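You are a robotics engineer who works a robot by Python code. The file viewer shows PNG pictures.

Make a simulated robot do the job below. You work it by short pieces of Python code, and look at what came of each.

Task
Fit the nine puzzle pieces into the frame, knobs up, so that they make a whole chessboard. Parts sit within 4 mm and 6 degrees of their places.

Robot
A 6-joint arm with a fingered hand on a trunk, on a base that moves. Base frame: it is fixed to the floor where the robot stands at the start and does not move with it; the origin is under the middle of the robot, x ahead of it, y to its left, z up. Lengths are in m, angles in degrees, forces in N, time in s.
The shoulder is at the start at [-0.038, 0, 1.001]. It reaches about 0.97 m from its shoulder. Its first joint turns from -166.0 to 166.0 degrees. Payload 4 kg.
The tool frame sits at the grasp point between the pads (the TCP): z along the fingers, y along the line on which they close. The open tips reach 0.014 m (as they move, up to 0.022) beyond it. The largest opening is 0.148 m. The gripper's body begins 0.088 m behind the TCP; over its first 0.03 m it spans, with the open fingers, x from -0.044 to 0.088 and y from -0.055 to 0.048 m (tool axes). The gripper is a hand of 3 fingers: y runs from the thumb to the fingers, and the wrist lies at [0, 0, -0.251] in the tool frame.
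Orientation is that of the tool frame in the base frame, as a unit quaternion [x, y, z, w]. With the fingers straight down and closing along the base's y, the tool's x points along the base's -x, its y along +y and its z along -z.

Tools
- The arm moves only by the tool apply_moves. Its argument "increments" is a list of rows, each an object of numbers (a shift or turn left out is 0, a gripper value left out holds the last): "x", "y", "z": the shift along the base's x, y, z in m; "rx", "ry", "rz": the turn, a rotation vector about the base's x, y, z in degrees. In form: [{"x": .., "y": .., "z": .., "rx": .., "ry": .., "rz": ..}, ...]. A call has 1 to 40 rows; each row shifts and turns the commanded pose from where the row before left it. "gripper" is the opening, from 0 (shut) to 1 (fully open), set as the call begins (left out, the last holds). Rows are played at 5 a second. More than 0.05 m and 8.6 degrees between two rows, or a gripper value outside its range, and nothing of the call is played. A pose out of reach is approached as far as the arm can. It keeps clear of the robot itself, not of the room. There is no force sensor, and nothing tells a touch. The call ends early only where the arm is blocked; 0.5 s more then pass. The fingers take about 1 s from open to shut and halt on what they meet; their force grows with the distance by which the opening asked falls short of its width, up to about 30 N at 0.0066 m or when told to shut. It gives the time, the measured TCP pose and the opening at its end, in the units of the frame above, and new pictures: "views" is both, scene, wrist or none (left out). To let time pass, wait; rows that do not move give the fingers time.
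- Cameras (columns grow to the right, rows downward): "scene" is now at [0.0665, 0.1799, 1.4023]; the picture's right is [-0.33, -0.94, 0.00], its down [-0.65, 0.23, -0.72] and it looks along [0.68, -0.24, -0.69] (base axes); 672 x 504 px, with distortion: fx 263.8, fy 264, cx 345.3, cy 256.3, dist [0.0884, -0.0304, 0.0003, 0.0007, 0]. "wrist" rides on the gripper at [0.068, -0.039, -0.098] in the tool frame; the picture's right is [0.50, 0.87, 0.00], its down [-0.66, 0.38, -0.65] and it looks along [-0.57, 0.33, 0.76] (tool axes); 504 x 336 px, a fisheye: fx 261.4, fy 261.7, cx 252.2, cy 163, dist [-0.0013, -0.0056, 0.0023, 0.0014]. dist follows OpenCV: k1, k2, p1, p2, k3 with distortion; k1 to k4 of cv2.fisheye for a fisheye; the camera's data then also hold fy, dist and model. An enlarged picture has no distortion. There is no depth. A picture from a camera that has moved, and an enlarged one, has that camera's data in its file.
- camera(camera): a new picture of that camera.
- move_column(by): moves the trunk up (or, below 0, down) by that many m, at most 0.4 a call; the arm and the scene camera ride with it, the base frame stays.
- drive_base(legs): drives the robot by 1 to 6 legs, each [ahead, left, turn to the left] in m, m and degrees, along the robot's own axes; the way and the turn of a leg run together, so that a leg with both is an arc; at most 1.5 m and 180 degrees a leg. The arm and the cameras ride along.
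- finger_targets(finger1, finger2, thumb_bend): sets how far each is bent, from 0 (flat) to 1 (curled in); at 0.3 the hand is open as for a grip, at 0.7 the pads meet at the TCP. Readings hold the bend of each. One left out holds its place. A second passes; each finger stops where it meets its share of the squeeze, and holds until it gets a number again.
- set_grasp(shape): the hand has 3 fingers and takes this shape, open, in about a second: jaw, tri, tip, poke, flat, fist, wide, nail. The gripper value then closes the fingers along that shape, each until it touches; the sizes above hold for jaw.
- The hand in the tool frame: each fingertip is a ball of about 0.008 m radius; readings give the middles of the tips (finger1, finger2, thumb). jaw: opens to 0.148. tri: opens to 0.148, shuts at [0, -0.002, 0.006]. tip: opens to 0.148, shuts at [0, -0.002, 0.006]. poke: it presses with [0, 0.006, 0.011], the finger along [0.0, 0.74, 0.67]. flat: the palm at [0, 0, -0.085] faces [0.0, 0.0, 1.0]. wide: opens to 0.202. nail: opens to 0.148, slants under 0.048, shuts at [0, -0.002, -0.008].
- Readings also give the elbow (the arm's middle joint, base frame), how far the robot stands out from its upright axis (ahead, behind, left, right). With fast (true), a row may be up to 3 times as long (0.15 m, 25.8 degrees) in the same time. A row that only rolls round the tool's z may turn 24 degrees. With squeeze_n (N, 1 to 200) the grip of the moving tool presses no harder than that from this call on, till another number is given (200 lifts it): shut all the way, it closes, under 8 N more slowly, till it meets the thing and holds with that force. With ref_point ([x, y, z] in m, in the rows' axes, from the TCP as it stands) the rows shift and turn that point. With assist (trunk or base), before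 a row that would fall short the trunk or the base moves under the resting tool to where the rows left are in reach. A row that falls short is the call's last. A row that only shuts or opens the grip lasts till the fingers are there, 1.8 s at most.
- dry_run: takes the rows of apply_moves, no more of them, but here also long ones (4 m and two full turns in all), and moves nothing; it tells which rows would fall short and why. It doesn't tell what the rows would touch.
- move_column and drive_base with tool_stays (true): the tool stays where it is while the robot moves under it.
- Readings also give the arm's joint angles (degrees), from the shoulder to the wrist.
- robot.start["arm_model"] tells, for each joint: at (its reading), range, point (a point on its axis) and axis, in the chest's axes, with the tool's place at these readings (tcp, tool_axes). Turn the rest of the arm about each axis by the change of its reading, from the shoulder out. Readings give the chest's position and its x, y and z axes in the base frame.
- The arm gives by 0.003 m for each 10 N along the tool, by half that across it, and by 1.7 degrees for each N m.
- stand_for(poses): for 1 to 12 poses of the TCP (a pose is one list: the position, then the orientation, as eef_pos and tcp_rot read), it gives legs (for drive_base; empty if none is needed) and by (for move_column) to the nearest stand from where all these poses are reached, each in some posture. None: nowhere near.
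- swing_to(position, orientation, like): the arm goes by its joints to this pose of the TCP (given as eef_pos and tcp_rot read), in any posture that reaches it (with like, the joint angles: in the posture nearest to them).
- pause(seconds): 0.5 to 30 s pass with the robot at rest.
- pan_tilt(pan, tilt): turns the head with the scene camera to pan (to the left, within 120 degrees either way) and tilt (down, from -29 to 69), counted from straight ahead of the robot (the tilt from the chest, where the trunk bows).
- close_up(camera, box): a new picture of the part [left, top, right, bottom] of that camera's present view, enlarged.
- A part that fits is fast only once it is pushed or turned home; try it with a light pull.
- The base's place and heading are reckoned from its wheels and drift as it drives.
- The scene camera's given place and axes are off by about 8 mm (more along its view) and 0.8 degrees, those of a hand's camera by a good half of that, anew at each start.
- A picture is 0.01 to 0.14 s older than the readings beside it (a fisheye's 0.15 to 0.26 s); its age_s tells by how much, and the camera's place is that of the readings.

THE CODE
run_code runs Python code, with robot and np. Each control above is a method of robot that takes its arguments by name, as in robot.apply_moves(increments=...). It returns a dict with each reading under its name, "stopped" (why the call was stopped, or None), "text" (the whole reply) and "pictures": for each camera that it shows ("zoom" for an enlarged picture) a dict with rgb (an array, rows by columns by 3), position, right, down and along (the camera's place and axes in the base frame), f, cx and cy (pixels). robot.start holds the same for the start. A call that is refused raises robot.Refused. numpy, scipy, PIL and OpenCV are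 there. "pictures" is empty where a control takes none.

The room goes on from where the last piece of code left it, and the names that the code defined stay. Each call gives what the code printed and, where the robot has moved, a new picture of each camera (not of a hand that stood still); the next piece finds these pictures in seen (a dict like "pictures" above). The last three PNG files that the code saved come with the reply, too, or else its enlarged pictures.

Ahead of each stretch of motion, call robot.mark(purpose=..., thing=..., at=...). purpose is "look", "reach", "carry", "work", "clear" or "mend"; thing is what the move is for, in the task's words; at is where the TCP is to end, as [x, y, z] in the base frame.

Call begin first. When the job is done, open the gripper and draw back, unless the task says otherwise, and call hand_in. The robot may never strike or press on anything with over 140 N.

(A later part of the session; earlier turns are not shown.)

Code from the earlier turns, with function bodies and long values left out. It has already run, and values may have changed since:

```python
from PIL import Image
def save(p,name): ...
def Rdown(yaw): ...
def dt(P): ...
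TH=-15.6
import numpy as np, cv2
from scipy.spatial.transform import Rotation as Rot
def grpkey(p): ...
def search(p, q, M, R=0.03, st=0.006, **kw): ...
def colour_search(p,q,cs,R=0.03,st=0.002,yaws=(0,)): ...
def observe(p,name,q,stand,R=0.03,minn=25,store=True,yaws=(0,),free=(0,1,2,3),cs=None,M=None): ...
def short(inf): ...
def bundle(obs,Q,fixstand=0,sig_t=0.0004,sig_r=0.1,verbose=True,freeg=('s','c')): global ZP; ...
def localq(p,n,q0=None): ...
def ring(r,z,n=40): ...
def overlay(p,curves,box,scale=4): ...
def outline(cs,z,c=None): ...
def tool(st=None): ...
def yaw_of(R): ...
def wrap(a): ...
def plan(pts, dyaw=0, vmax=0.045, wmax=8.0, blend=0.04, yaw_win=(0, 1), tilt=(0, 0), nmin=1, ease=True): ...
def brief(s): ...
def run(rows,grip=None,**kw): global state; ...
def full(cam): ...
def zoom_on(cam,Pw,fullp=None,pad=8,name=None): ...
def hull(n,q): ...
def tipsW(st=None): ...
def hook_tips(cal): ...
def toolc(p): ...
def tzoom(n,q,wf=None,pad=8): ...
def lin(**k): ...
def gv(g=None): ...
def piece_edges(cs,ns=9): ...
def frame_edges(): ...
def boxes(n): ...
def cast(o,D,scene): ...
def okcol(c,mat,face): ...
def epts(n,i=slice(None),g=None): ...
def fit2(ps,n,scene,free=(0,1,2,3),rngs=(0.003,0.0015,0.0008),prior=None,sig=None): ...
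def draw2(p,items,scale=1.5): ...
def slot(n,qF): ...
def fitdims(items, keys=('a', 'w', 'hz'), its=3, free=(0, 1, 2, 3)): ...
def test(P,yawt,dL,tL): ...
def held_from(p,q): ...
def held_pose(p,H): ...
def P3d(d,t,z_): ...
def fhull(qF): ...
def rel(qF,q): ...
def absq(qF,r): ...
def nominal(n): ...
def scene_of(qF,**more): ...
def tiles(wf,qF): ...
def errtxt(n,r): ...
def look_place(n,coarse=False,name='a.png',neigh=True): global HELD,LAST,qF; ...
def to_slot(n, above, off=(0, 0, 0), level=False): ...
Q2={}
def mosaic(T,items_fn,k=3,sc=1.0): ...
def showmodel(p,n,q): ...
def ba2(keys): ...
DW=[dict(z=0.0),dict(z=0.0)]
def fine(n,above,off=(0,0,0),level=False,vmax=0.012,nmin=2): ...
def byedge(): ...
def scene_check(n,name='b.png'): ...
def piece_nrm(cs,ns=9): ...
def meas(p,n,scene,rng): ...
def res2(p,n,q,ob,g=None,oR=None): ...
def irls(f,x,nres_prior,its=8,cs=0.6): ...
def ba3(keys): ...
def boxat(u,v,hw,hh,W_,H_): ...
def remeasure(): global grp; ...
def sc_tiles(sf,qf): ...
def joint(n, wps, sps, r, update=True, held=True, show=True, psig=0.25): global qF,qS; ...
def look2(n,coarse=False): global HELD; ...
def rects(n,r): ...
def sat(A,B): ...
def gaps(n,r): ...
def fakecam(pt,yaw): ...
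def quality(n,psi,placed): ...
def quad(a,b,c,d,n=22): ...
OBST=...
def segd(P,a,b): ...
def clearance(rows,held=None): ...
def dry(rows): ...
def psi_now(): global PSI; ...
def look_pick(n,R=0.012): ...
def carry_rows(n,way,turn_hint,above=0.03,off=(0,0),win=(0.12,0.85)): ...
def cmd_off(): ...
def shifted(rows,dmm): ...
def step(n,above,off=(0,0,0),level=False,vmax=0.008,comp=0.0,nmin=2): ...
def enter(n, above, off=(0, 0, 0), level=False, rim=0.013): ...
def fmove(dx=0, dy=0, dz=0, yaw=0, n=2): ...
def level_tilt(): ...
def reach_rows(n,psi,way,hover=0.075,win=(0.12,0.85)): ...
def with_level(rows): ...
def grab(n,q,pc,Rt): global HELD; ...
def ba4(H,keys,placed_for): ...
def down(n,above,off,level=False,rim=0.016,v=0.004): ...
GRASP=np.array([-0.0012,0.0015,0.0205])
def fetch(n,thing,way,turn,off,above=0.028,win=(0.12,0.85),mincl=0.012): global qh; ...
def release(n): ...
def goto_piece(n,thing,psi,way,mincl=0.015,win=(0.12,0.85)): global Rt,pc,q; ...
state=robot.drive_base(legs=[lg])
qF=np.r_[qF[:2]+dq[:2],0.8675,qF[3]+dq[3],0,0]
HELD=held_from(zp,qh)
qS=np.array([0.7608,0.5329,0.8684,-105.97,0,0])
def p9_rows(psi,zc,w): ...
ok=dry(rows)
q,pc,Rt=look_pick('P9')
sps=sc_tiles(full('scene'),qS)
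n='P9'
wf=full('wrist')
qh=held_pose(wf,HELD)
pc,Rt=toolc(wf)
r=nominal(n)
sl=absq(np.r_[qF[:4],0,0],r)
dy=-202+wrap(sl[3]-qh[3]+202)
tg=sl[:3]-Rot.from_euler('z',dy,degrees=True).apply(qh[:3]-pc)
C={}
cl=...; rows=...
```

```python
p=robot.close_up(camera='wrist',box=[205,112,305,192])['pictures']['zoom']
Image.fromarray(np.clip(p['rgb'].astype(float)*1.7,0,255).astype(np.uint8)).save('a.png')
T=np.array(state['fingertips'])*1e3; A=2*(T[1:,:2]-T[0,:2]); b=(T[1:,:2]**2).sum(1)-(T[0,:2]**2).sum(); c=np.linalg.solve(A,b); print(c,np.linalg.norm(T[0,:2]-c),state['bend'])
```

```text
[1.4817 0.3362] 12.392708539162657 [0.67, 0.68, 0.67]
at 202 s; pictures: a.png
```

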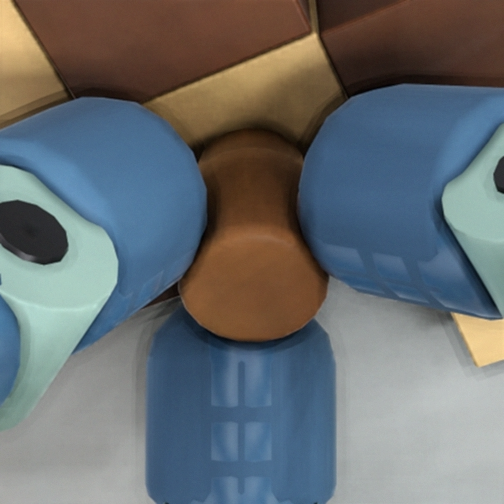

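```python
rows,cl,ok=C[1.15,0.15]; assert ok and cl>0.025
robot.mark(purpose='carry',thing='puzzle piece',at=[float(x) for x in tg-[0,0,0.028]])
run(rows+DW); print(cmd_off()); r=look2('P9',coarse=True)
```

```text
t 208.7 pos [0.6968, 0.5392, 0.9215] yaw -161.0 tilt [ 0.13 -0.09] open 0.0122 joints [-60.8, 43.0, 0.0, 88.5, -7.2, 45.9, 120.4] chest [0.2617, 0.1516, 1.1549] stopped None
EXTRA ["joints allow a turn about the tool's z of: [50.0, -290.0]"]
[ 0.8  0.8 -0.9]
frame [   0.7627    0.5311    0.868  -105.8709    0.065    -0.1225] {'n': 105, 'nall': 105, 'rms': 0.24, 'sd': array([0.025, 0.033, 0.016, 0.009, 0.015, 0.012])}
held {'n': 91, 'nall': 92, 'rms': 0.43, 'sd': array([0.062, 0.042, 0.098, 0.096, 0.149, 0.198])} moved in hand [ 0.33  0.11  2.15 -3.83 -1.05 -0.72]
P9 vs slot: dx -3.39 dy -0.19 z 33.00 mm, yaw -3.76, tilt 0.31 0.38
joint rms 0.23 F [129, 134] [   0.7627    0.531     0.868  -105.8801    0.1076   -0.0944] [   0.761     0.533     0.8681 -105.9449    0.1283    0.0021]
 >> P9 dx -3.45 dy -0.30 z 32.87 mm, yaw -3.79, tilt 0.41 0.38 [205, 164] [0.04 0.03 0.04 0.03]
    P5 dx 0.61 dy 0.39 z 0.00 mm, yaw -0.1 [64, 0] [0.05 0.04 0.07]
    P6 dx 0.71 dy 0.48 z 0.00 mm, yaw 0.1 [70, 0] [0.04 0.03 0.03]
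    P8 dx -0.59 dy 0.70 z 0.00 mm, yaw 0.0 [22, 2] [0.06 0.06 0.1 ]
    P3 dx 0.60 dy 1.15 z 0.00 mm, yaw -0.1 [46, 0] [0.04 0.03 0.1 ]
    P7 dx -0.10 dy 0.45 z 0.00 mm, yaw 0.3 [103, 21] [0.04 0.03 0.04]
    P2 dx 0.36 dy -0.11 z 0.00 mm, yaw 0.2 [9, 42] [0.07 0.06 0.08]
    P4 dx -0.67 dy 0.07 z 0.00 mm, yaw 0.1 [21, 50] [0.05 0.06 0.09]
    P1 dx -0.71 dy 0.84 z 0.00 mm, yaw -0.2 [121, 0] [0.04 0.03 0.04]
   least gaps mm {'F': 0.07, 'P7': 0.85, 'P2': -1.59, 'P4': -4.32, 'P1': -2.41}
at 209 s; pictures: scene, wrist, a.png, b.png
```

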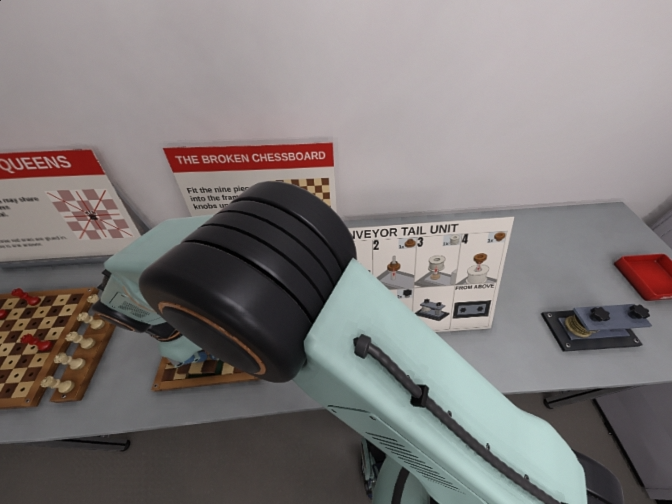

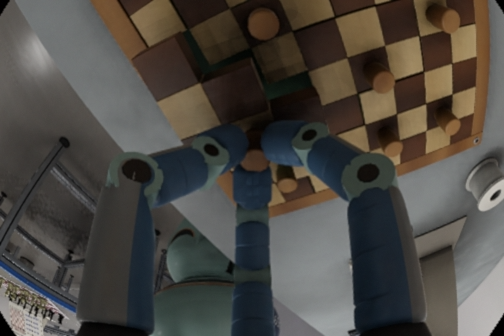

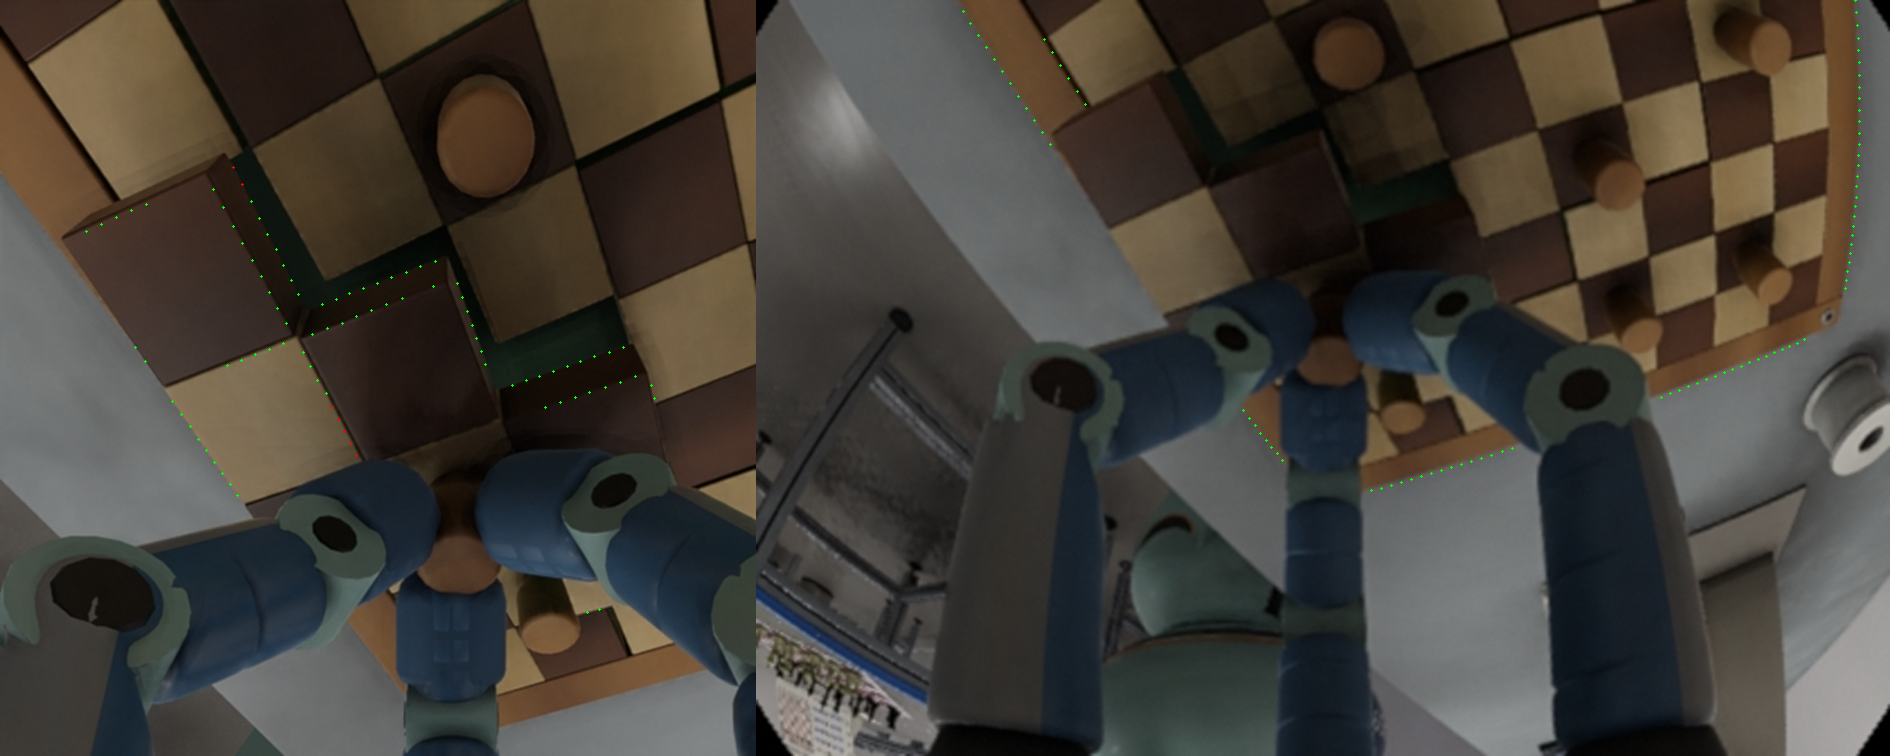

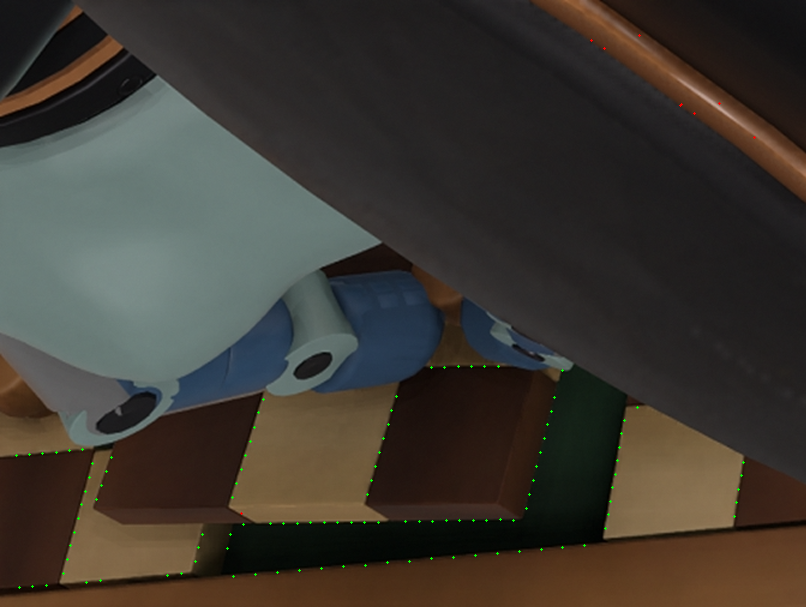

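```python
r=step('P9',0.0146,off=(-0.00015,0.00025,0.1),level=True,vmax=0.005)
```

```text
shift mm [ -0.27  -3.21 -18.28] turn 3.89 [-0.25  0.49]
t 210.2 pos [0.698, 0.5364, 0.9037] yaw -157.0 tilt [-0.27 -0.41] open 0.0122 joints [-60.3, 44.8, 0.0, 88.6, -7.2, 44.5, 116.2] chest [0.2618, 0.1517, 1.1549] stopped None
EXTRA ["joints allow a turn about the tool's z of: [50.0, -290.0]"]
frame [   0.762     0.5325    0.8677 -105.9377    0.0287   -0.0568] {'n': 125, 'nall': 125, 'rms': 0.19, 'sd': array([0.04 , 0.044, 0.029, 0.014, 0.021, 0.015])}
held {'n': 111, 'nall': 116, 'rms': 0.38, 'sd': array([0.056, 0.026, 0.077, 0.059, 0.089, 0.147])} moved in hand [-0.16  0.24 -0.22 -0.21 -0.06  0.03]
P9 vs slot: dx 0.06 dy 0.25 z 14.29 mm, yaw -0.05, tilt 0.11 0.13
joint rms 0.23 F [163, 136] [   0.7619    0.5324    0.8677 -105.9307    0.033    -0.0957] [   0.7609    0.5333    0.8678 -105.9815    0.0247    0.004 ]
 >> P9 dx -0.24 dy 0.57 z 14.59 mm, yaw 0.05, tilt -0.07 0.13 [254, 212] [0.04 0.02 0.03 0.03]
    P5 dx 0.63 dy 0.42 z 0.00 mm, yaw -0.1 [56, 0] [0.06 0.04 0.07]
    P6 dx 0.76 dy 0.55 z 0.00 mm, yaw 0.1 [86, 0] [0.05 0.03 0.03]
    P8 dx -0.55 dy 0.80 z 0.00 mm, yaw 0.0 [29, 0] [0.05 0.05 0.07]
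    P3 dx 0.63 dy 1.25 z 0.00 mm, yaw -0.2 [34, 0] [0.05 0.04 0.08]
    P7 dx -0.05 dy 0.52 z 0.00 mm, yaw 0.3 [99, 19] [0.04 0.03 0.03]
    P2 dx 0.56 dy 0.06 z 0.00 mm, yaw 0.1 [28, 64] [0.04 0.03 0.06]
    P4 dx -0.70 dy 0.19 z 0.00 mm, yaw 0.0 [19, 27] [0.06 0.06 0.1 ]
    P1 dx -0.67 dy 0.98 z 0.00 mm, yaw -0.2 [67, 2] [0.04 0.03 0.05]
   least gaps mm {'F': 1.53, 'P3': 1.8, 'P7': 0.91, 'P2': 1.31, 'P4': 1.41, 'P1': 0.95}
   cmd-meas before [ 0.8  0.8 -0.9] after [-0.6  0.5 -1.8] target [-0.15  0.25  0.1 ] 14.6
at 210 s; pictures: scene, wrist, a.png, b.png
```

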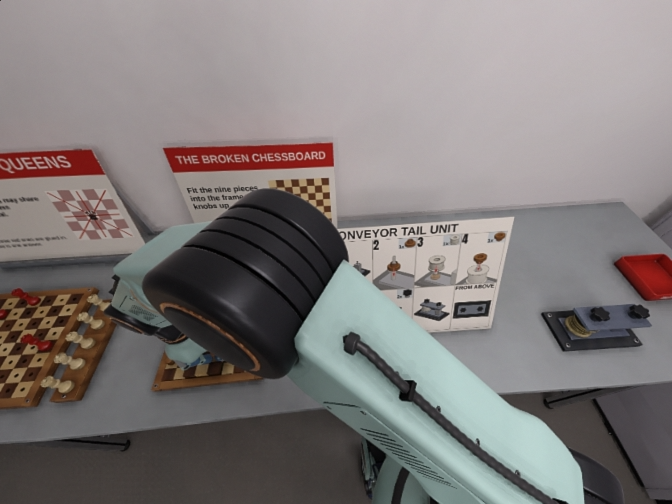

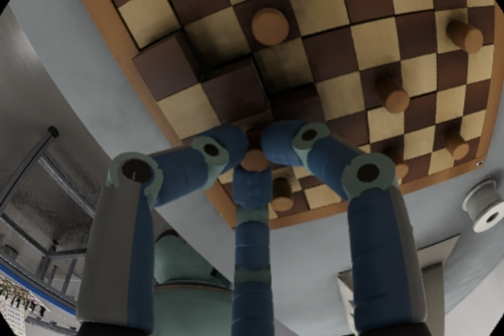

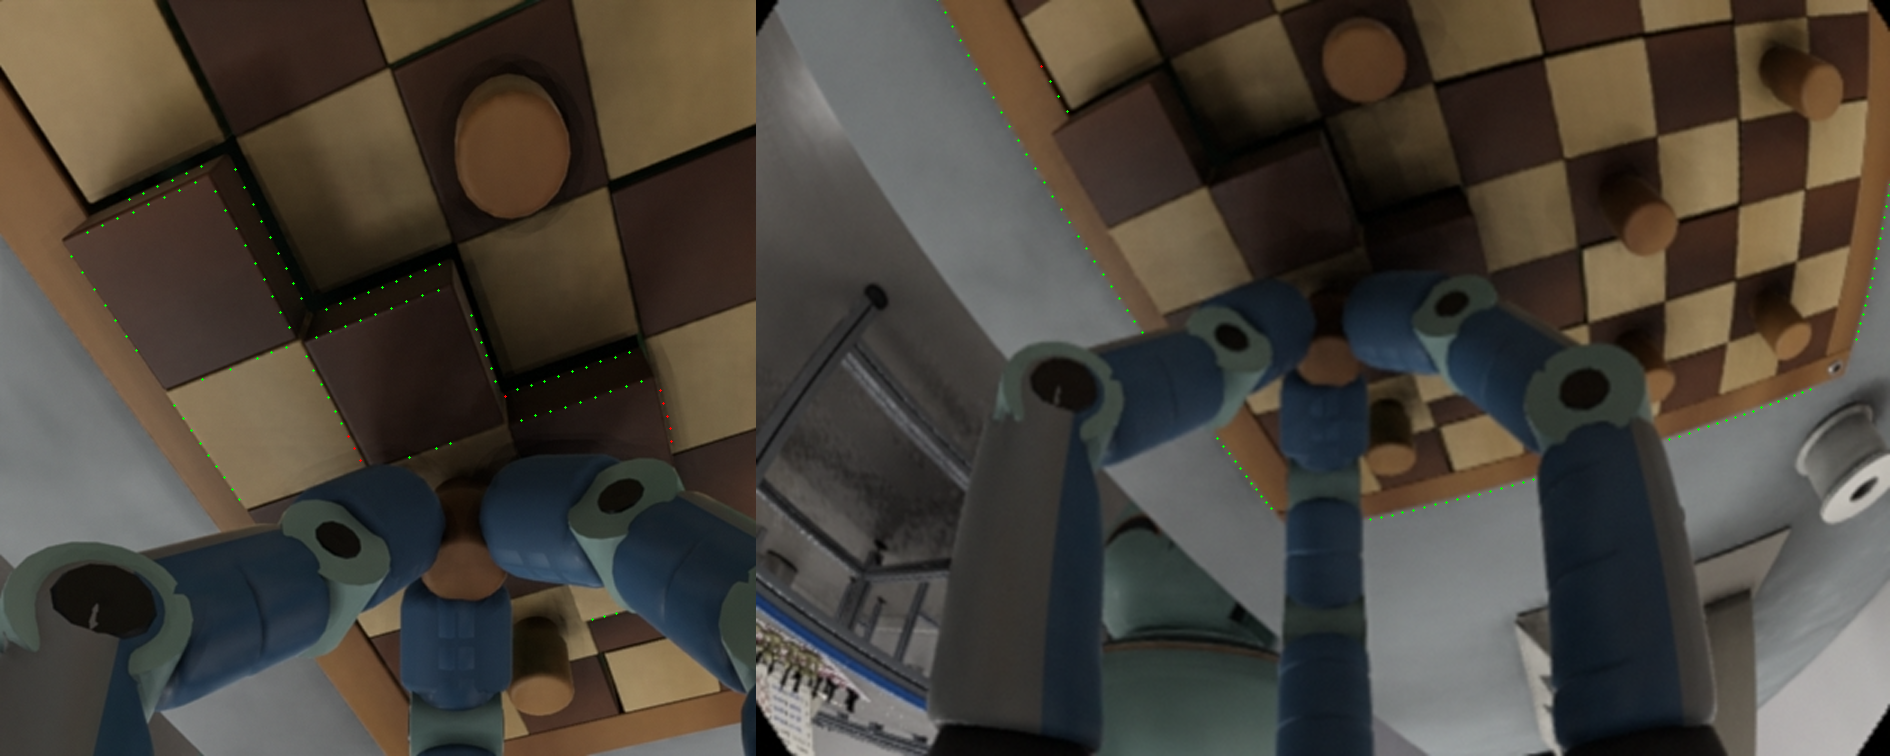

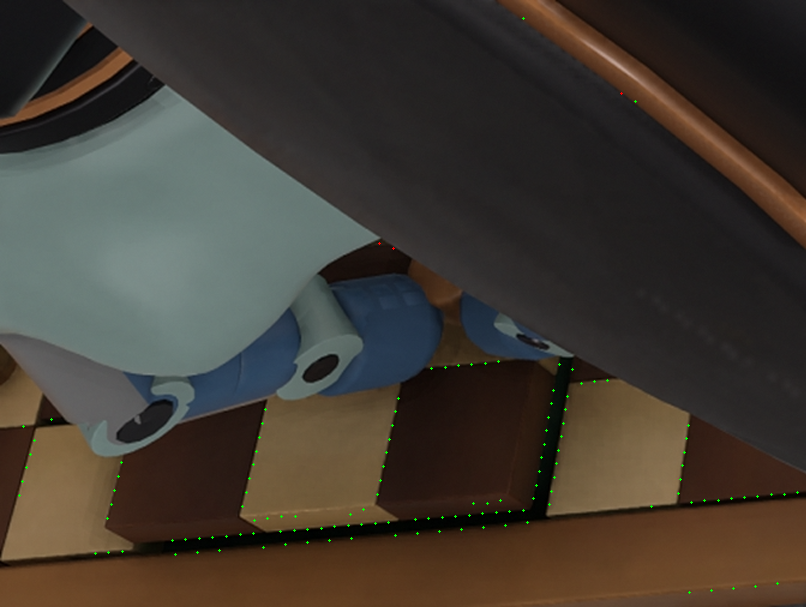

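```python
run([dict(z=-0.0022)]*3+DW); r=look2('P9'); print(cmd_off())
```

```text
t 211.3 pos [0.6978, 0.5372, 0.8968] yaw -157.0 tilt [-0.29 -0.29] open 0.0123 joints [-60.2, 45.6, 0.0, 88.5, -7.3, 43.8, 116.2] chest [0.2618, 0.1517, 1.1549] stopped None
EXTRA ["joints allow a turn about the tool's z of: [50.0, -290.0]"]
frame [   0.7622    0.5318    0.8681 -105.9484    0.0052    0.0191] {'n': 134, 'nall': 134, 'rms': 0.23, 'sd': array([0.043, 0.046, 0.032, 0.016, 0.023, 0.014])}
held {'n': 74, 'nall': 81, 'rms': 0.42, 'sd': array([0.097, 0.039, 0.111, 0.094, 0.122, 0.185])} moved in hand [-0.32  0.13 -0.44  0.64  0.29  0.56]
P9 vs slot: dx 0.26 dy 1.31 z 7.62 mm, yaw 0.66, tilt -0.33 -0.39
joint rms 0.23 F [155, 110] [   0.7622    0.5317    0.8681 -105.9555    0.0299    0.0005] [   0.7606    0.533     0.8686 -105.9936   -0.0353   -0.0101]
 >> P9 dx -0.01 dy 1.46 z 7.91 mm, yaw 0.53, tilt -0.11 0.04 [186, 171] [0.04 0.03 0.04 0.04]
    P5 dx 0.60 dy 0.40 z 0.00 mm, yaw -0.1 [55, 0] [0.06 0.04 0.07]
    P6 dx 0.73 dy 0.52 z 0.00 mm, yaw 0.1 [78, 0] [0.05 0.04 0.04]
    P8 dx -0.59 dy 0.77 z 0.00 mm, yaw -0.0 [31, 0] [0.05 0.06 0.06]
    P3 dx 0.60 dy 1.26 z 0.00 mm, yaw -0.2 [33, 0] [0.05 0.04 0.06]
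    P7 dx -0.09 dy 0.69 z 0.00 mm, yaw 0.3 [98, 9] [0.04 0.04 0.03]
    P2 dx 0.58 dy 0.03 z 0.00 mm, yaw 0.0 [38, 41] [0.04 0.03 0.06]
    P4 dx -0.77 dy 0.23 z 0.00 mm, yaw -0.0 [28, 18] [0.05 0.06 0.1 ]
    P1 dx -0.67 dy 0.91 z 0.00 mm, yaw -0.2 [60, 2] [0.04 0.04 0.05]
   least gaps mm {'F': 1.87, 'P3': 1.81, 'P7': 0.1, 'P2': 1.26, 'P4': 1.89, 'P1': 0.45}
[-0.5 -0.3 -1.2]
at 211 s; pictures: scene, wrist, a.png, b.png
```

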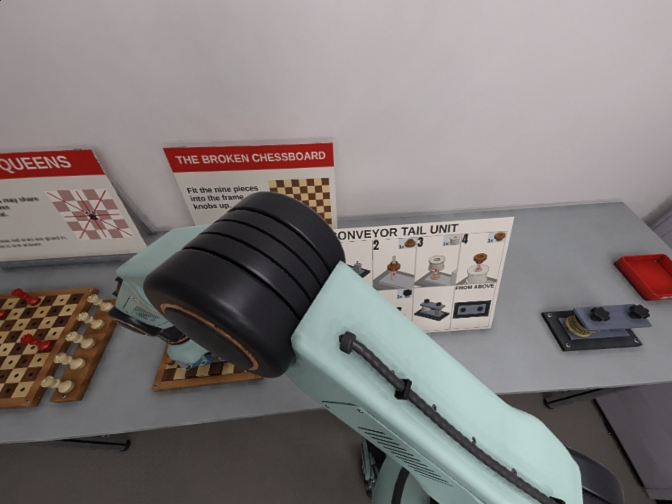

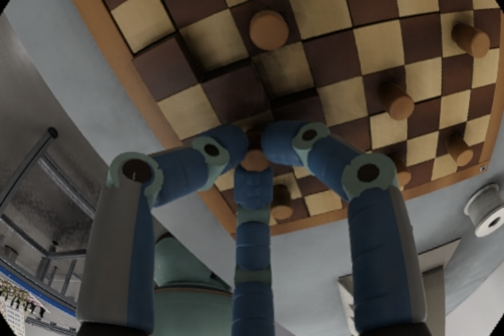

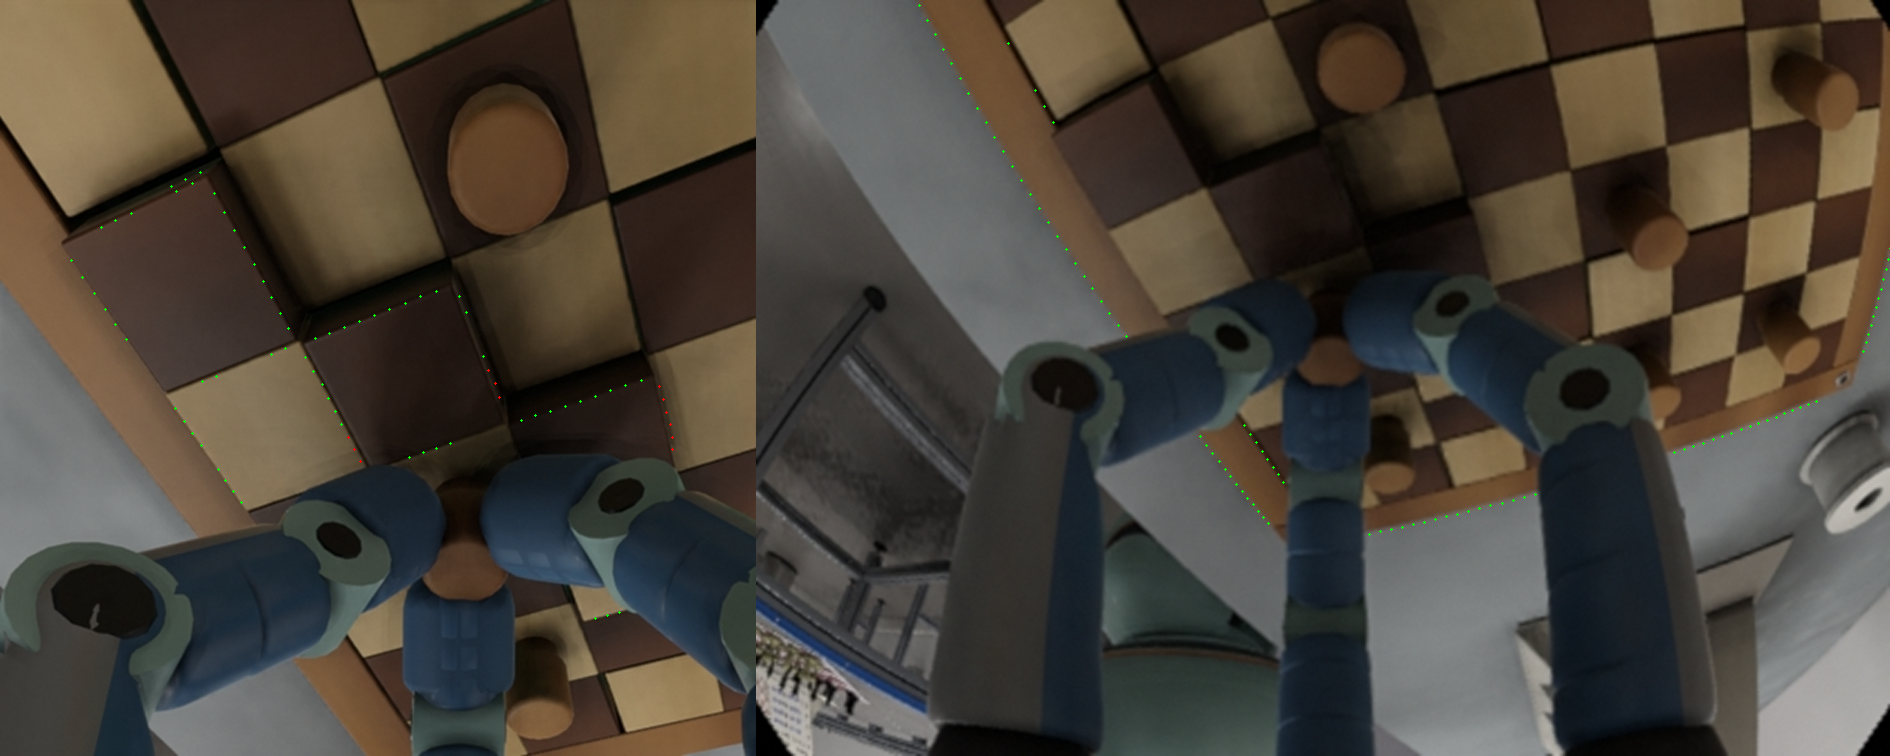

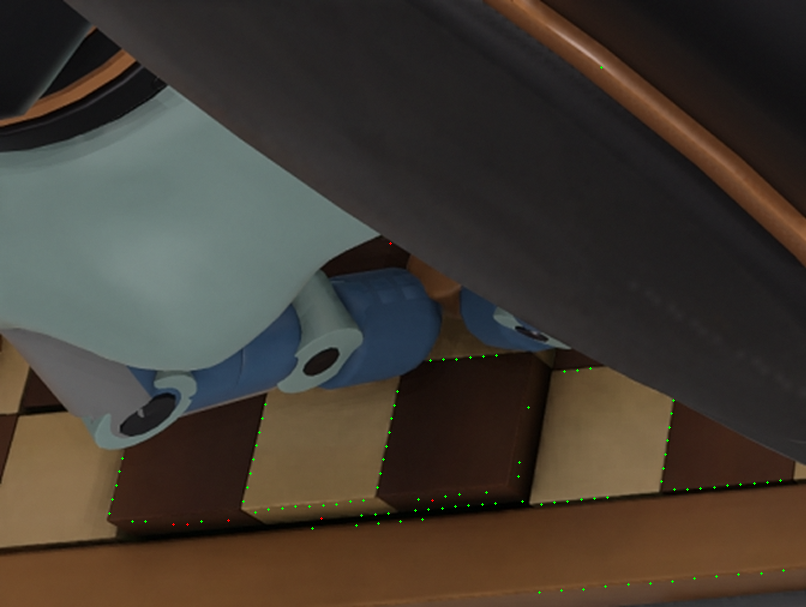

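```python
run(fmove(0,-0.9,-7.3,-0.2,n=3)+DW); r=look2('P9'); print(cmd_off())
```

```text
t 212.4 pos [0.6961, 0.5379, 0.8884] yaw -157.0 tilt [-0.27 -0.41] open 0.0123 joints [-60.2, 46.3, 0.0, 88.5, -7.4, 43.1, 116.4] chest [0.2618, 0.1517, 1.1549] stopped None
EXTRA ["joints allow a turn about the tool's z of: [50.0, -290.0]"]
frame [   0.7622    0.5317    0.8679 -106.0855   -0.0406   -0.0715] {'n': 129, 'nall': 129, 'rms': 0.43, 'sd': array([0.078, 0.088, 0.066, 0.034, 0.049, 0.021])}
held {'n': 38, 'nall': 38, 'rms': 0.35, 'sd': array([0.237, 0.183, 0.407, 0.343, 1.027, 0.443])} moved in hand [-0.24  0.43 -0.12 -0.54  0.57  0.48]
P9 vs slot: dx 0.11 dy -0.01 z 0.24 mm, yaw -0.04, tilt -0.68 -0.40
joint rms 0.17 F [149, 105] [   0.7622    0.5316    0.868  -106.1141    0.0209   -0.1049] [   0.7606    0.5328    0.8689 -105.9515   -0.0214    0.0517]
 >> P9 dx -0.24 dy 0.31 z 0.27 mm, yaw 0.11, tilt -0.49 0.30 [104, 166] [0.04 0.04 0.06 0.05]
    P5 dx 0.55 dy 0.41 z 0.00 mm, yaw -0.1 [53, 0] [0.06 0.04 0.07]
    P6 dx 0.67 dy 0.50 z 0.00 mm, yaw 0.1 [73, 0] [0.05 0.05 0.04]
    P8 dx -0.63 dy 0.77 z 0.00 mm, yaw -0.0 [32, 3] [0.05 0.06 0.06]
    P3 dx 0.56 dy 1.24 z 0.00 mm, yaw -0.1 [32, 0] [0.06 0.04 0.06]
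    P7 dx -0.13 dy 0.75 z 0.00 mm, yaw 0.3 [103, 6] [0.05 0.04 0.03]
    P2 dx 0.53 dy 0.02 z 0.00 mm, yaw 0.1 [45, 29] [0.04 0.03 0.07]
    P4 dx -0.63 dy 0.20 z 0.00 mm, yaw 0.0 [18, 23] [0.06 0.06 0.09]
    P1 dx -0.71 dy 0.89 z 0.00 mm, yaw -0.1 [61, 4] [0.05 0.04 0.05]
   least gaps mm {'F': 1.11, 'P3': 1.99, 'P7': 1.49, 'P2': 1.29, 'P4': 1.34, 'P1': 1.09}
[ 0.2 -0.7  0.2]
at 212 s; pictures: scene, wrist, a.png, b.png
```

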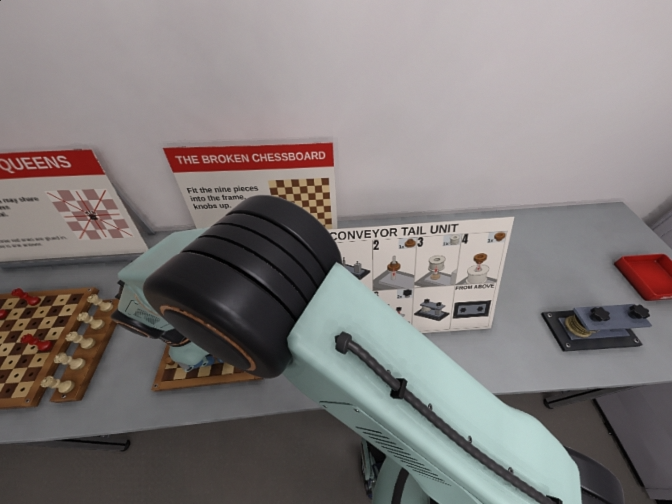

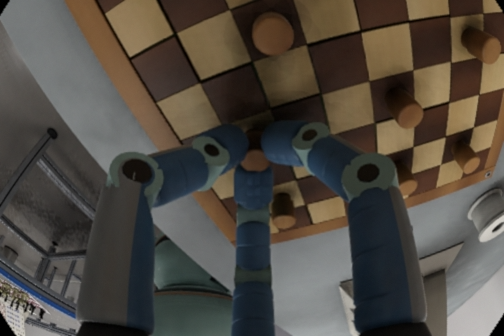

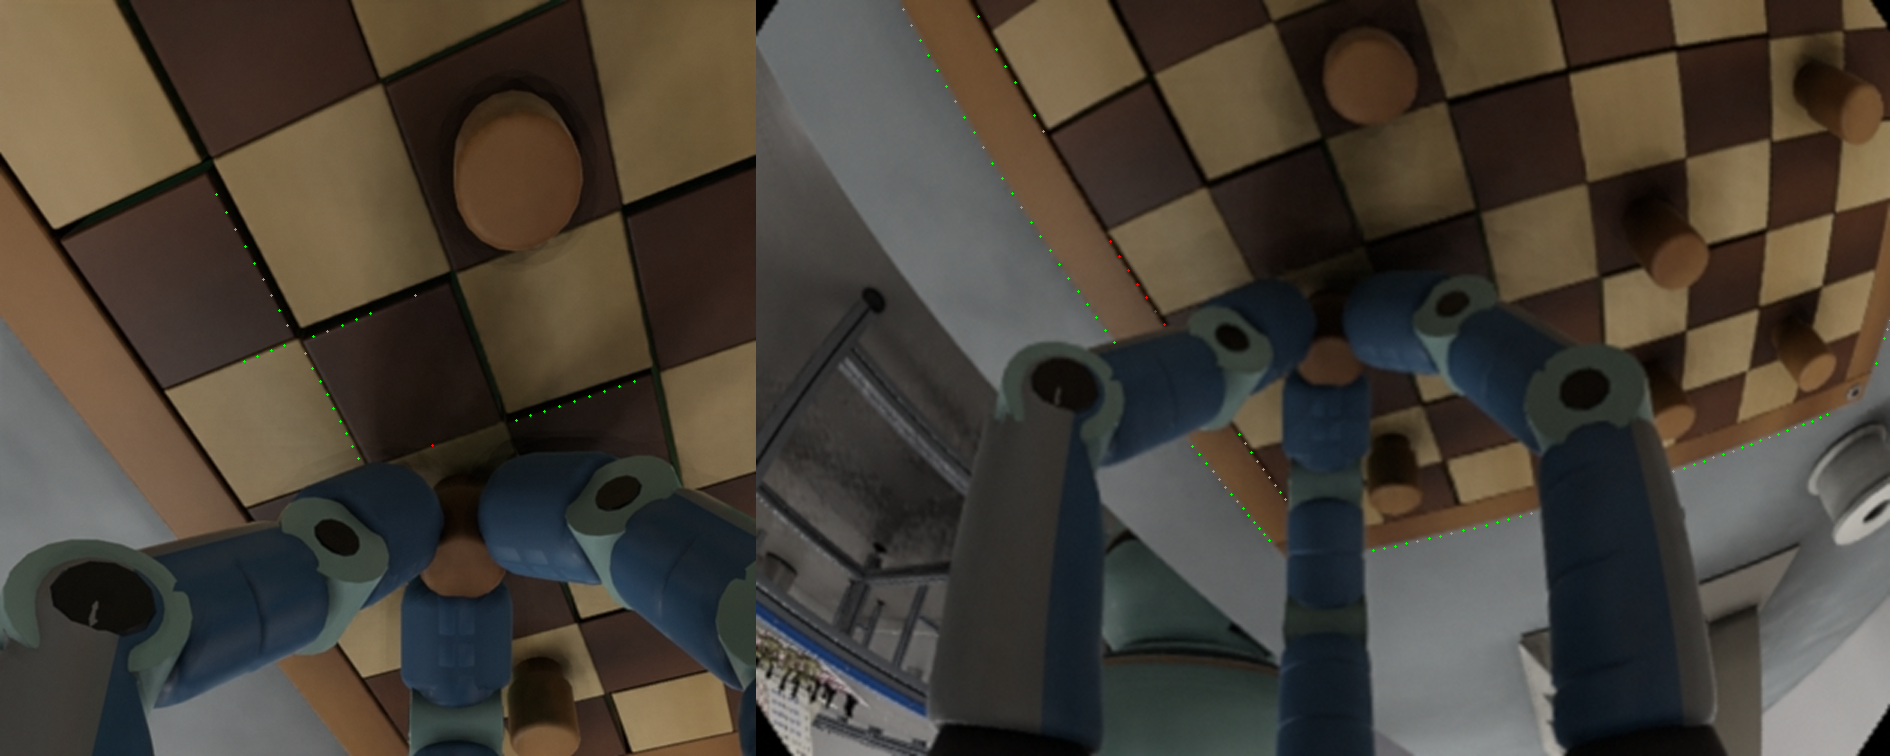

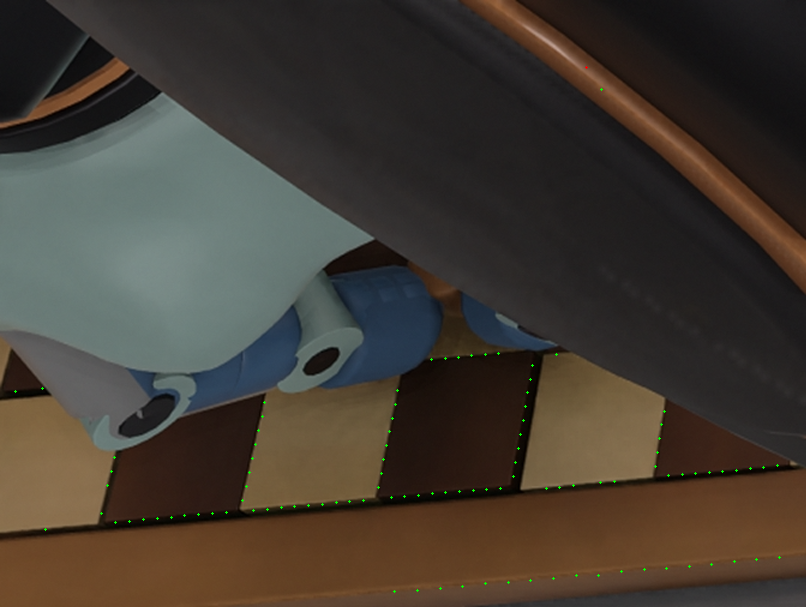

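```python
release('P9')
sf=full('scene'); cam=np.array(sf['position']); print('cam',dt(cam),cam[2],'tool',dt(tool()[0]),state['elbow'])
H=fhull(qS); H=H[H[:,2]>0.865]; print(np.min([dt(h) for h in H],0),np.max([dt(h) for h in H],0))
d0,t0=np.min([dt(h) for h in H],0); d1,t1=np.max([dt(h) for h in H],0)
Gd=[P3d(d,t,0.868) for d in np.linspace(d0,d1,5) for t in np.linspace(t0,t1,5)]
RAY=np.concatenate([cam+(g-cam)*np.linspace(0.05,1,40)[:,None] for g in Gd])
ch=np.array(state['chest position']); sh=ch+0.03*np.array(state['chest axes'][0])
def occl(p,yaw):
    Rt=Rdown(yaw); w=p+[0,0,0.251]; v=w-sh; L=np.linalg.norm(v); a=np.arccos(np.clip((L*L+0.3763**2-0.3476**2)/(2*L*0.3763),-1,1))+np.arcsin(v[2]/L); h=v[:2]/np.linalg.norm(v[:2]); el=sh+0.3763*np.r_[h*np.cos(a),np.sin(a)]
    caps=dict(hand=(p+[0,0,0.03],w,0.06),cam=(p+Rt.apply([0.068,-0.039,-0.105]),p+Rt.apply([0.07,-0.04,-0.125]),0.027),fore=(w,el,0.065),upper=(sh,el,0.08))
    return {k:round(float(segd(RAY,a_,b_)-r_),3) for k,(a_,b_,r_) in caps.items()}, round(float(np.linalg.norm(el-cam)),2)
yw=yaw_of(tool()[1])
for c in [(0.14,0.70,1.1),(0.14,0.70,1.2),(0.2,0.72,1.2),(0.28,0.70,1.2),(0.3,0.6,1.2),(0.3,0.55,1.15),(0.3,0.55,1.2),(0.25,0.5,1.2),(0.35,0.5,1.2)]:
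    print(c,occl(P3d(*c),yw))
```

```text
t 213.4 pos [0.696, 0.5378, 0.8886] yaw -157.0 tilt [-0.29 -0.29] open 0.027 joints [-60.2, 46.3, 0.0, 88.5, -7.4, 43.1, 116.4] chest [0.2617, 0.1516, 1.1549] stopped None
EXTRA ["joints allow a turn about the tool's z of: [50.0, -290.0]"]
joint rms 0.19 F [135, 88] [   0.7621    0.5314    0.8678 -106.1205    0.0292   -0.0644] [   0.7606    0.5327    0.8689 -105.9755   -0.0171    0.0541]
    P5 dx 0.52 dy 0.39 z 0.00 mm, yaw -0.1 [53, 0] [0.06 0.04 0.07]
    P6 dx 0.63 dy 0.45 z 0.00 mm, yaw 0.1 [73, 0] [0.05 0.05 0.04]
    P8 dx -0.66 dy 0.68 z 0.00 mm, yaw 0.0 [32, 3] [0.05 0.06 0.06]
    P3 dx 0.56 dy 1.20 z 0.00 mm, yaw -0.1 [26, 0] [0.06 0.04 0.06]
    P7 dx -0.16 dy 0.71 z 0.00 mm, yaw 0.3 [91, 5] [0.05 0.04 0.03]
    P2 dx 0.52 dy 0.00 z 0.00 mm, yaw 0.0 [29, 6] [0.05 0.04 0.07]
    P4 dx -0.62 dy 0.14 z 0.00 mm, yaw 0.0 [18, 18] [0.06 0.06 0.1 ]
    P1 dx -0.73 dy 0.83 z 0.00 mm, yaw -0.1 [34, 0] [0.05 0.04 0.06]
    P9 dx -0.19 dy 0.38 z 0.00 mm, yaw 0.0 [58, 110] [0.04 0.03 0.04]
   gaps {'F': 1.38, 'P3': 1.85, 'P7': 1.26, 'P2': 1.22, 'P4': 1.39, 'P1': 1.07}
cam [-0.081  0.418] 1.5394 tool [0.138 0.705] [0.5253, 0.3432, 1.3658]
[0.081 0.597] [0.323 0.839]
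(0.14, 0.7, 1.1) ({'hand': -0.038, 'cam': 0.097, 'fore': -0.056, 'upper': -0.052}, 0.1)
(0.14, 0.7, 1.2) ({'hand': 0.016, 'cam': 0.155, 'fore': -0.049, 'upper': -0.043}, 0.09)
(0.2, 0.72, 1.2) ({'hand': 0.049, 'cam': 0.188, 'fore': -0.045, 'upper': -0.058}, 0.15)
(0.28, 0.7, 1.2) ({'hand': 0.094, 'cam': 0.219, 'fore': -0.028, 'upper': -0.044}, 0.22)
(0.3, 0.6, 1.2) ({'hand': 0.107, 'cam': 0.205, 'fore': 0.026, 'upper': 0.011}, 0.16)
(0.3, 0.55, 1.15) ({'hand': 0.082, 'cam': 0.178, 'fore': 0.045, 'upper': 0.032}, 0.15)
(0.3, 0.55, 1.2) ({'hand': 0.107, 'cam': 0.204, 'fore': 0.046, 'upper': 0.032}, 0.15)
(0.25, 0.5, 1.2) ({'hand': 0.066, 'cam': 0.161, 'fore': 0.054, 'upper': 0.052}, 0.14)
(0.35, 0.5, 1.2) ({'hand': 0.152, 'cam': 0.247, 'fore': 0.072, 'upper': 0.057}, 0.18)
at 213 s; pictures: scene, wrist, 1416_zoom.png, 1417_zoom.png, 1418_zoom.png
```

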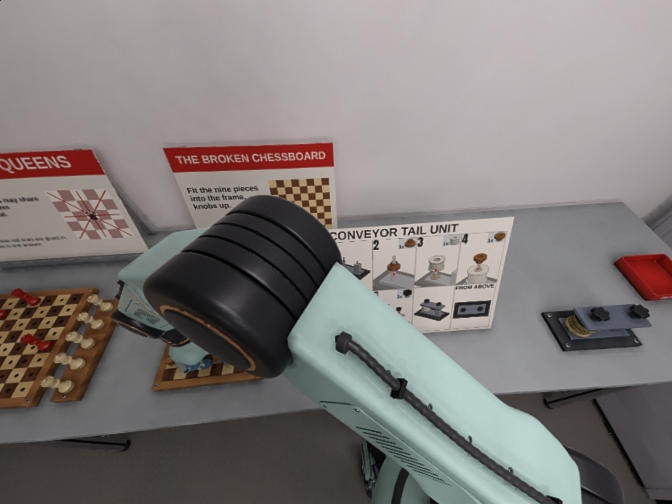

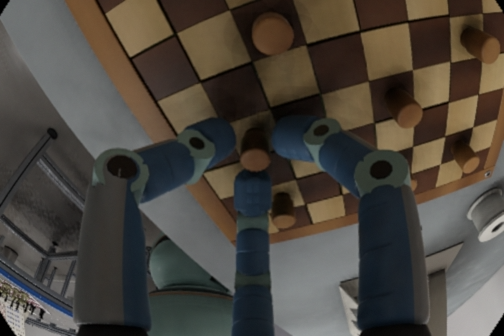

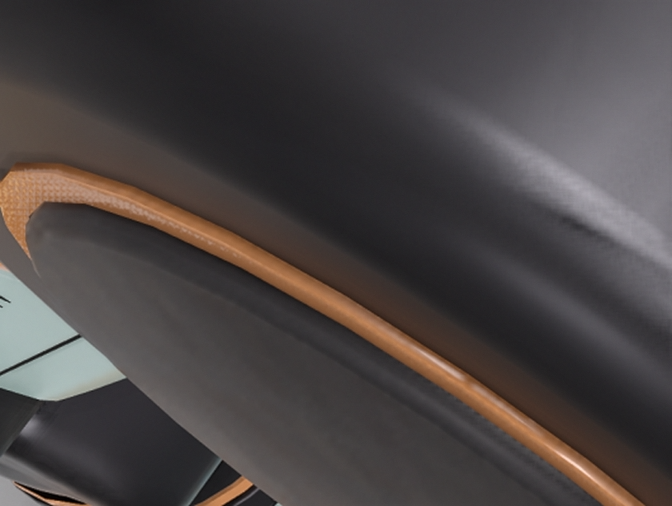

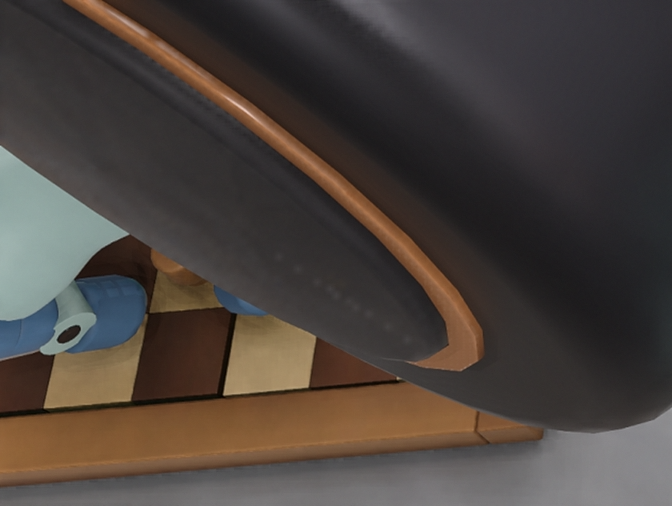

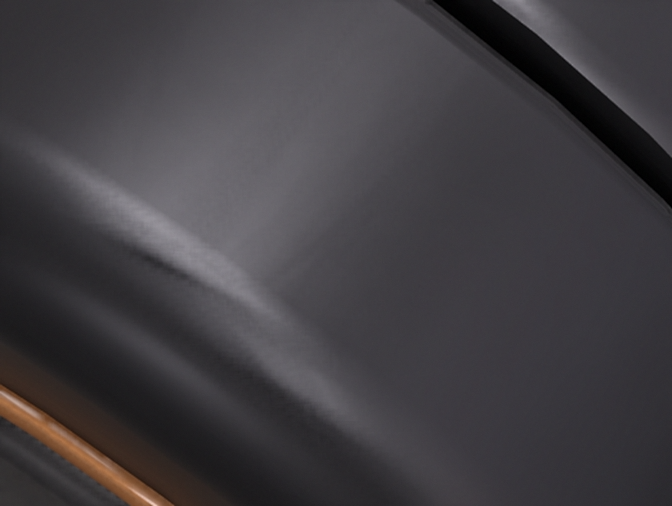

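```python
p0,_=tool(); end=P3d(0.32,0.57,1.15)
rows=plan([p0,p0+[0,0,0.09],end],blend=0.04,vmax=0.045)
cl=clearance(rows); ok=dry(rows); P=p0+np.cumsum([[r['x'],r['y'],r['z']] for r in rows],0)
print([occl(p,yw)[1] for p in P],P[:,2].round(3)); assert ok and cl>0.04
robot.mark(purpose='clear',thing='puzzle piece',at=[float(x) for x in end])
run(rows[:3]); run(rows[3:]+DW,grip=0.7)
sf=full('scene'); sps=sc_tiles(sf,qS); joint(None,[],sps,None,update=False); save(zoom_on('scene',fhull(qS),pad=2),'b.png')
```

```text
rows 11 clear {} reach 0.636 yaw_rel -201..-179
[0.19, 0.17, 0.15, 0.14, 0.14, 0.14, 0.14, 0.15, 0.16, 0.17, 0.17] [0.903 0.934 0.974 1.005 1.029 1.054 1.079 1.104 1.129 1.144 1.15 ]
t 214.5 pos [0.7015, 0.5304, 0.9738] yaw -157.0 tilt [-0.07 -0.25] open 0.0272 joints [-60.1, 38.0, 0.0, 88.0, -6.3, 51.7, 114.8] chest [0.2618, 0.1516, 1.1549] stopped None
EXTRA ["joints allow a turn about the tool's z of: [50.0, -280.0]"]
t 216.6 pos [0.8352, 0.3581, 1.1499] yaw -156.9 tilt [-0.29 -0.29] open 0.1015 joints [-39.4, 29.9, 0.0, 68.4, -3.9, 77.7, 90.9] chest [0.2617, 0.1517, 1.1549] stopped None
EXTRA ["joints allow a turn about the tool's z of: [80.0, -260.0]"]
joint rms 0.17 F [0, 306] [   0.7621    0.5314    0.8678 -106.1205    0.        0.    ] [   0.7605    0.5328    0.8687 -105.9481    0.0176    0.0946]
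    P5 dx 0.53 dy 0.40 z 0.00 mm, yaw -0.2 [0, 55] [0.04 0.05 0.07]
    P6 dx 0.67 dy 0.41 z 0.00 mm, yaw 0.1 [0, 73] [0.03 0.03 0.04]
    P8 dx -0.62 dy 0.68 z 0.00 mm, yaw -0.0 [0, 86] [0.03 0.03 0.05]
    P3 dx 0.61 dy 1.15 z 0.00 mm, yaw -0.1 [0, 109] [0.04 0.04 0.05]
    P7 dx -0.21 dy 0.68 z 0.00 mm, yaw 0.3 [0, 239] [0.03 0.03 0.03]
    P2 dx 0.47 dy 0.07 z 0.00 mm, yaw 0.2 [0, 65] [0.05 0.04 0.05]
    P4 dx -0.71 dy 0.25 z 0.00 mm, yaw 0.0 [0, 31] [0.04 0.05 0.06]
    P1 dx -0.82 dy 0.93 z 0.00 mm, yaw -0.1 [0, 135] [0.03 0.04 0.04]
    P9 dx -0.32 dy 0.62 z 0.00 mm, yaw 0.0 [0, 206] [0.04 0.04 0.03]
at 217 s; pictures: scene, wrist, b.png
```

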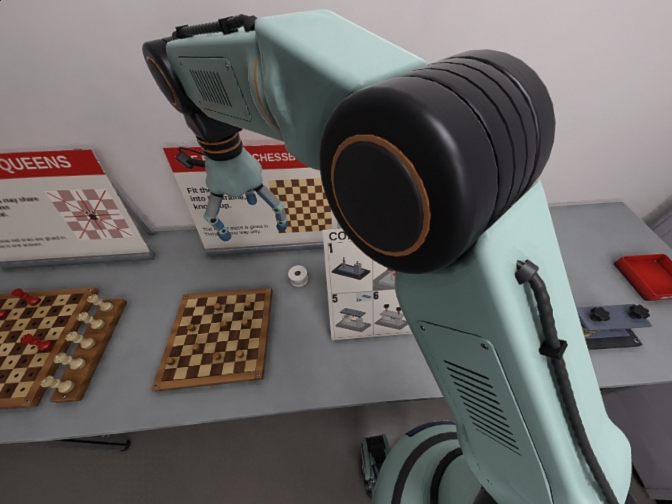

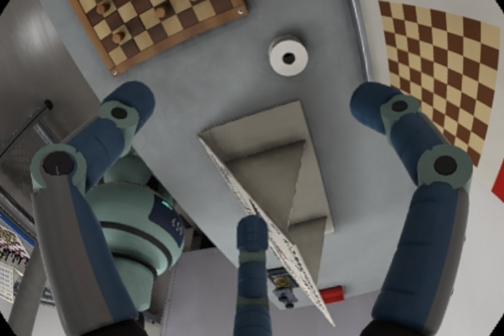

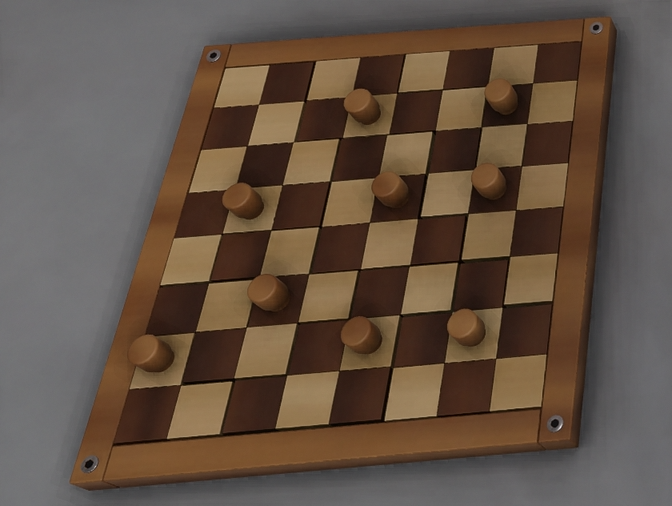

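Request:
hand_in()

```text
Handed in.
```

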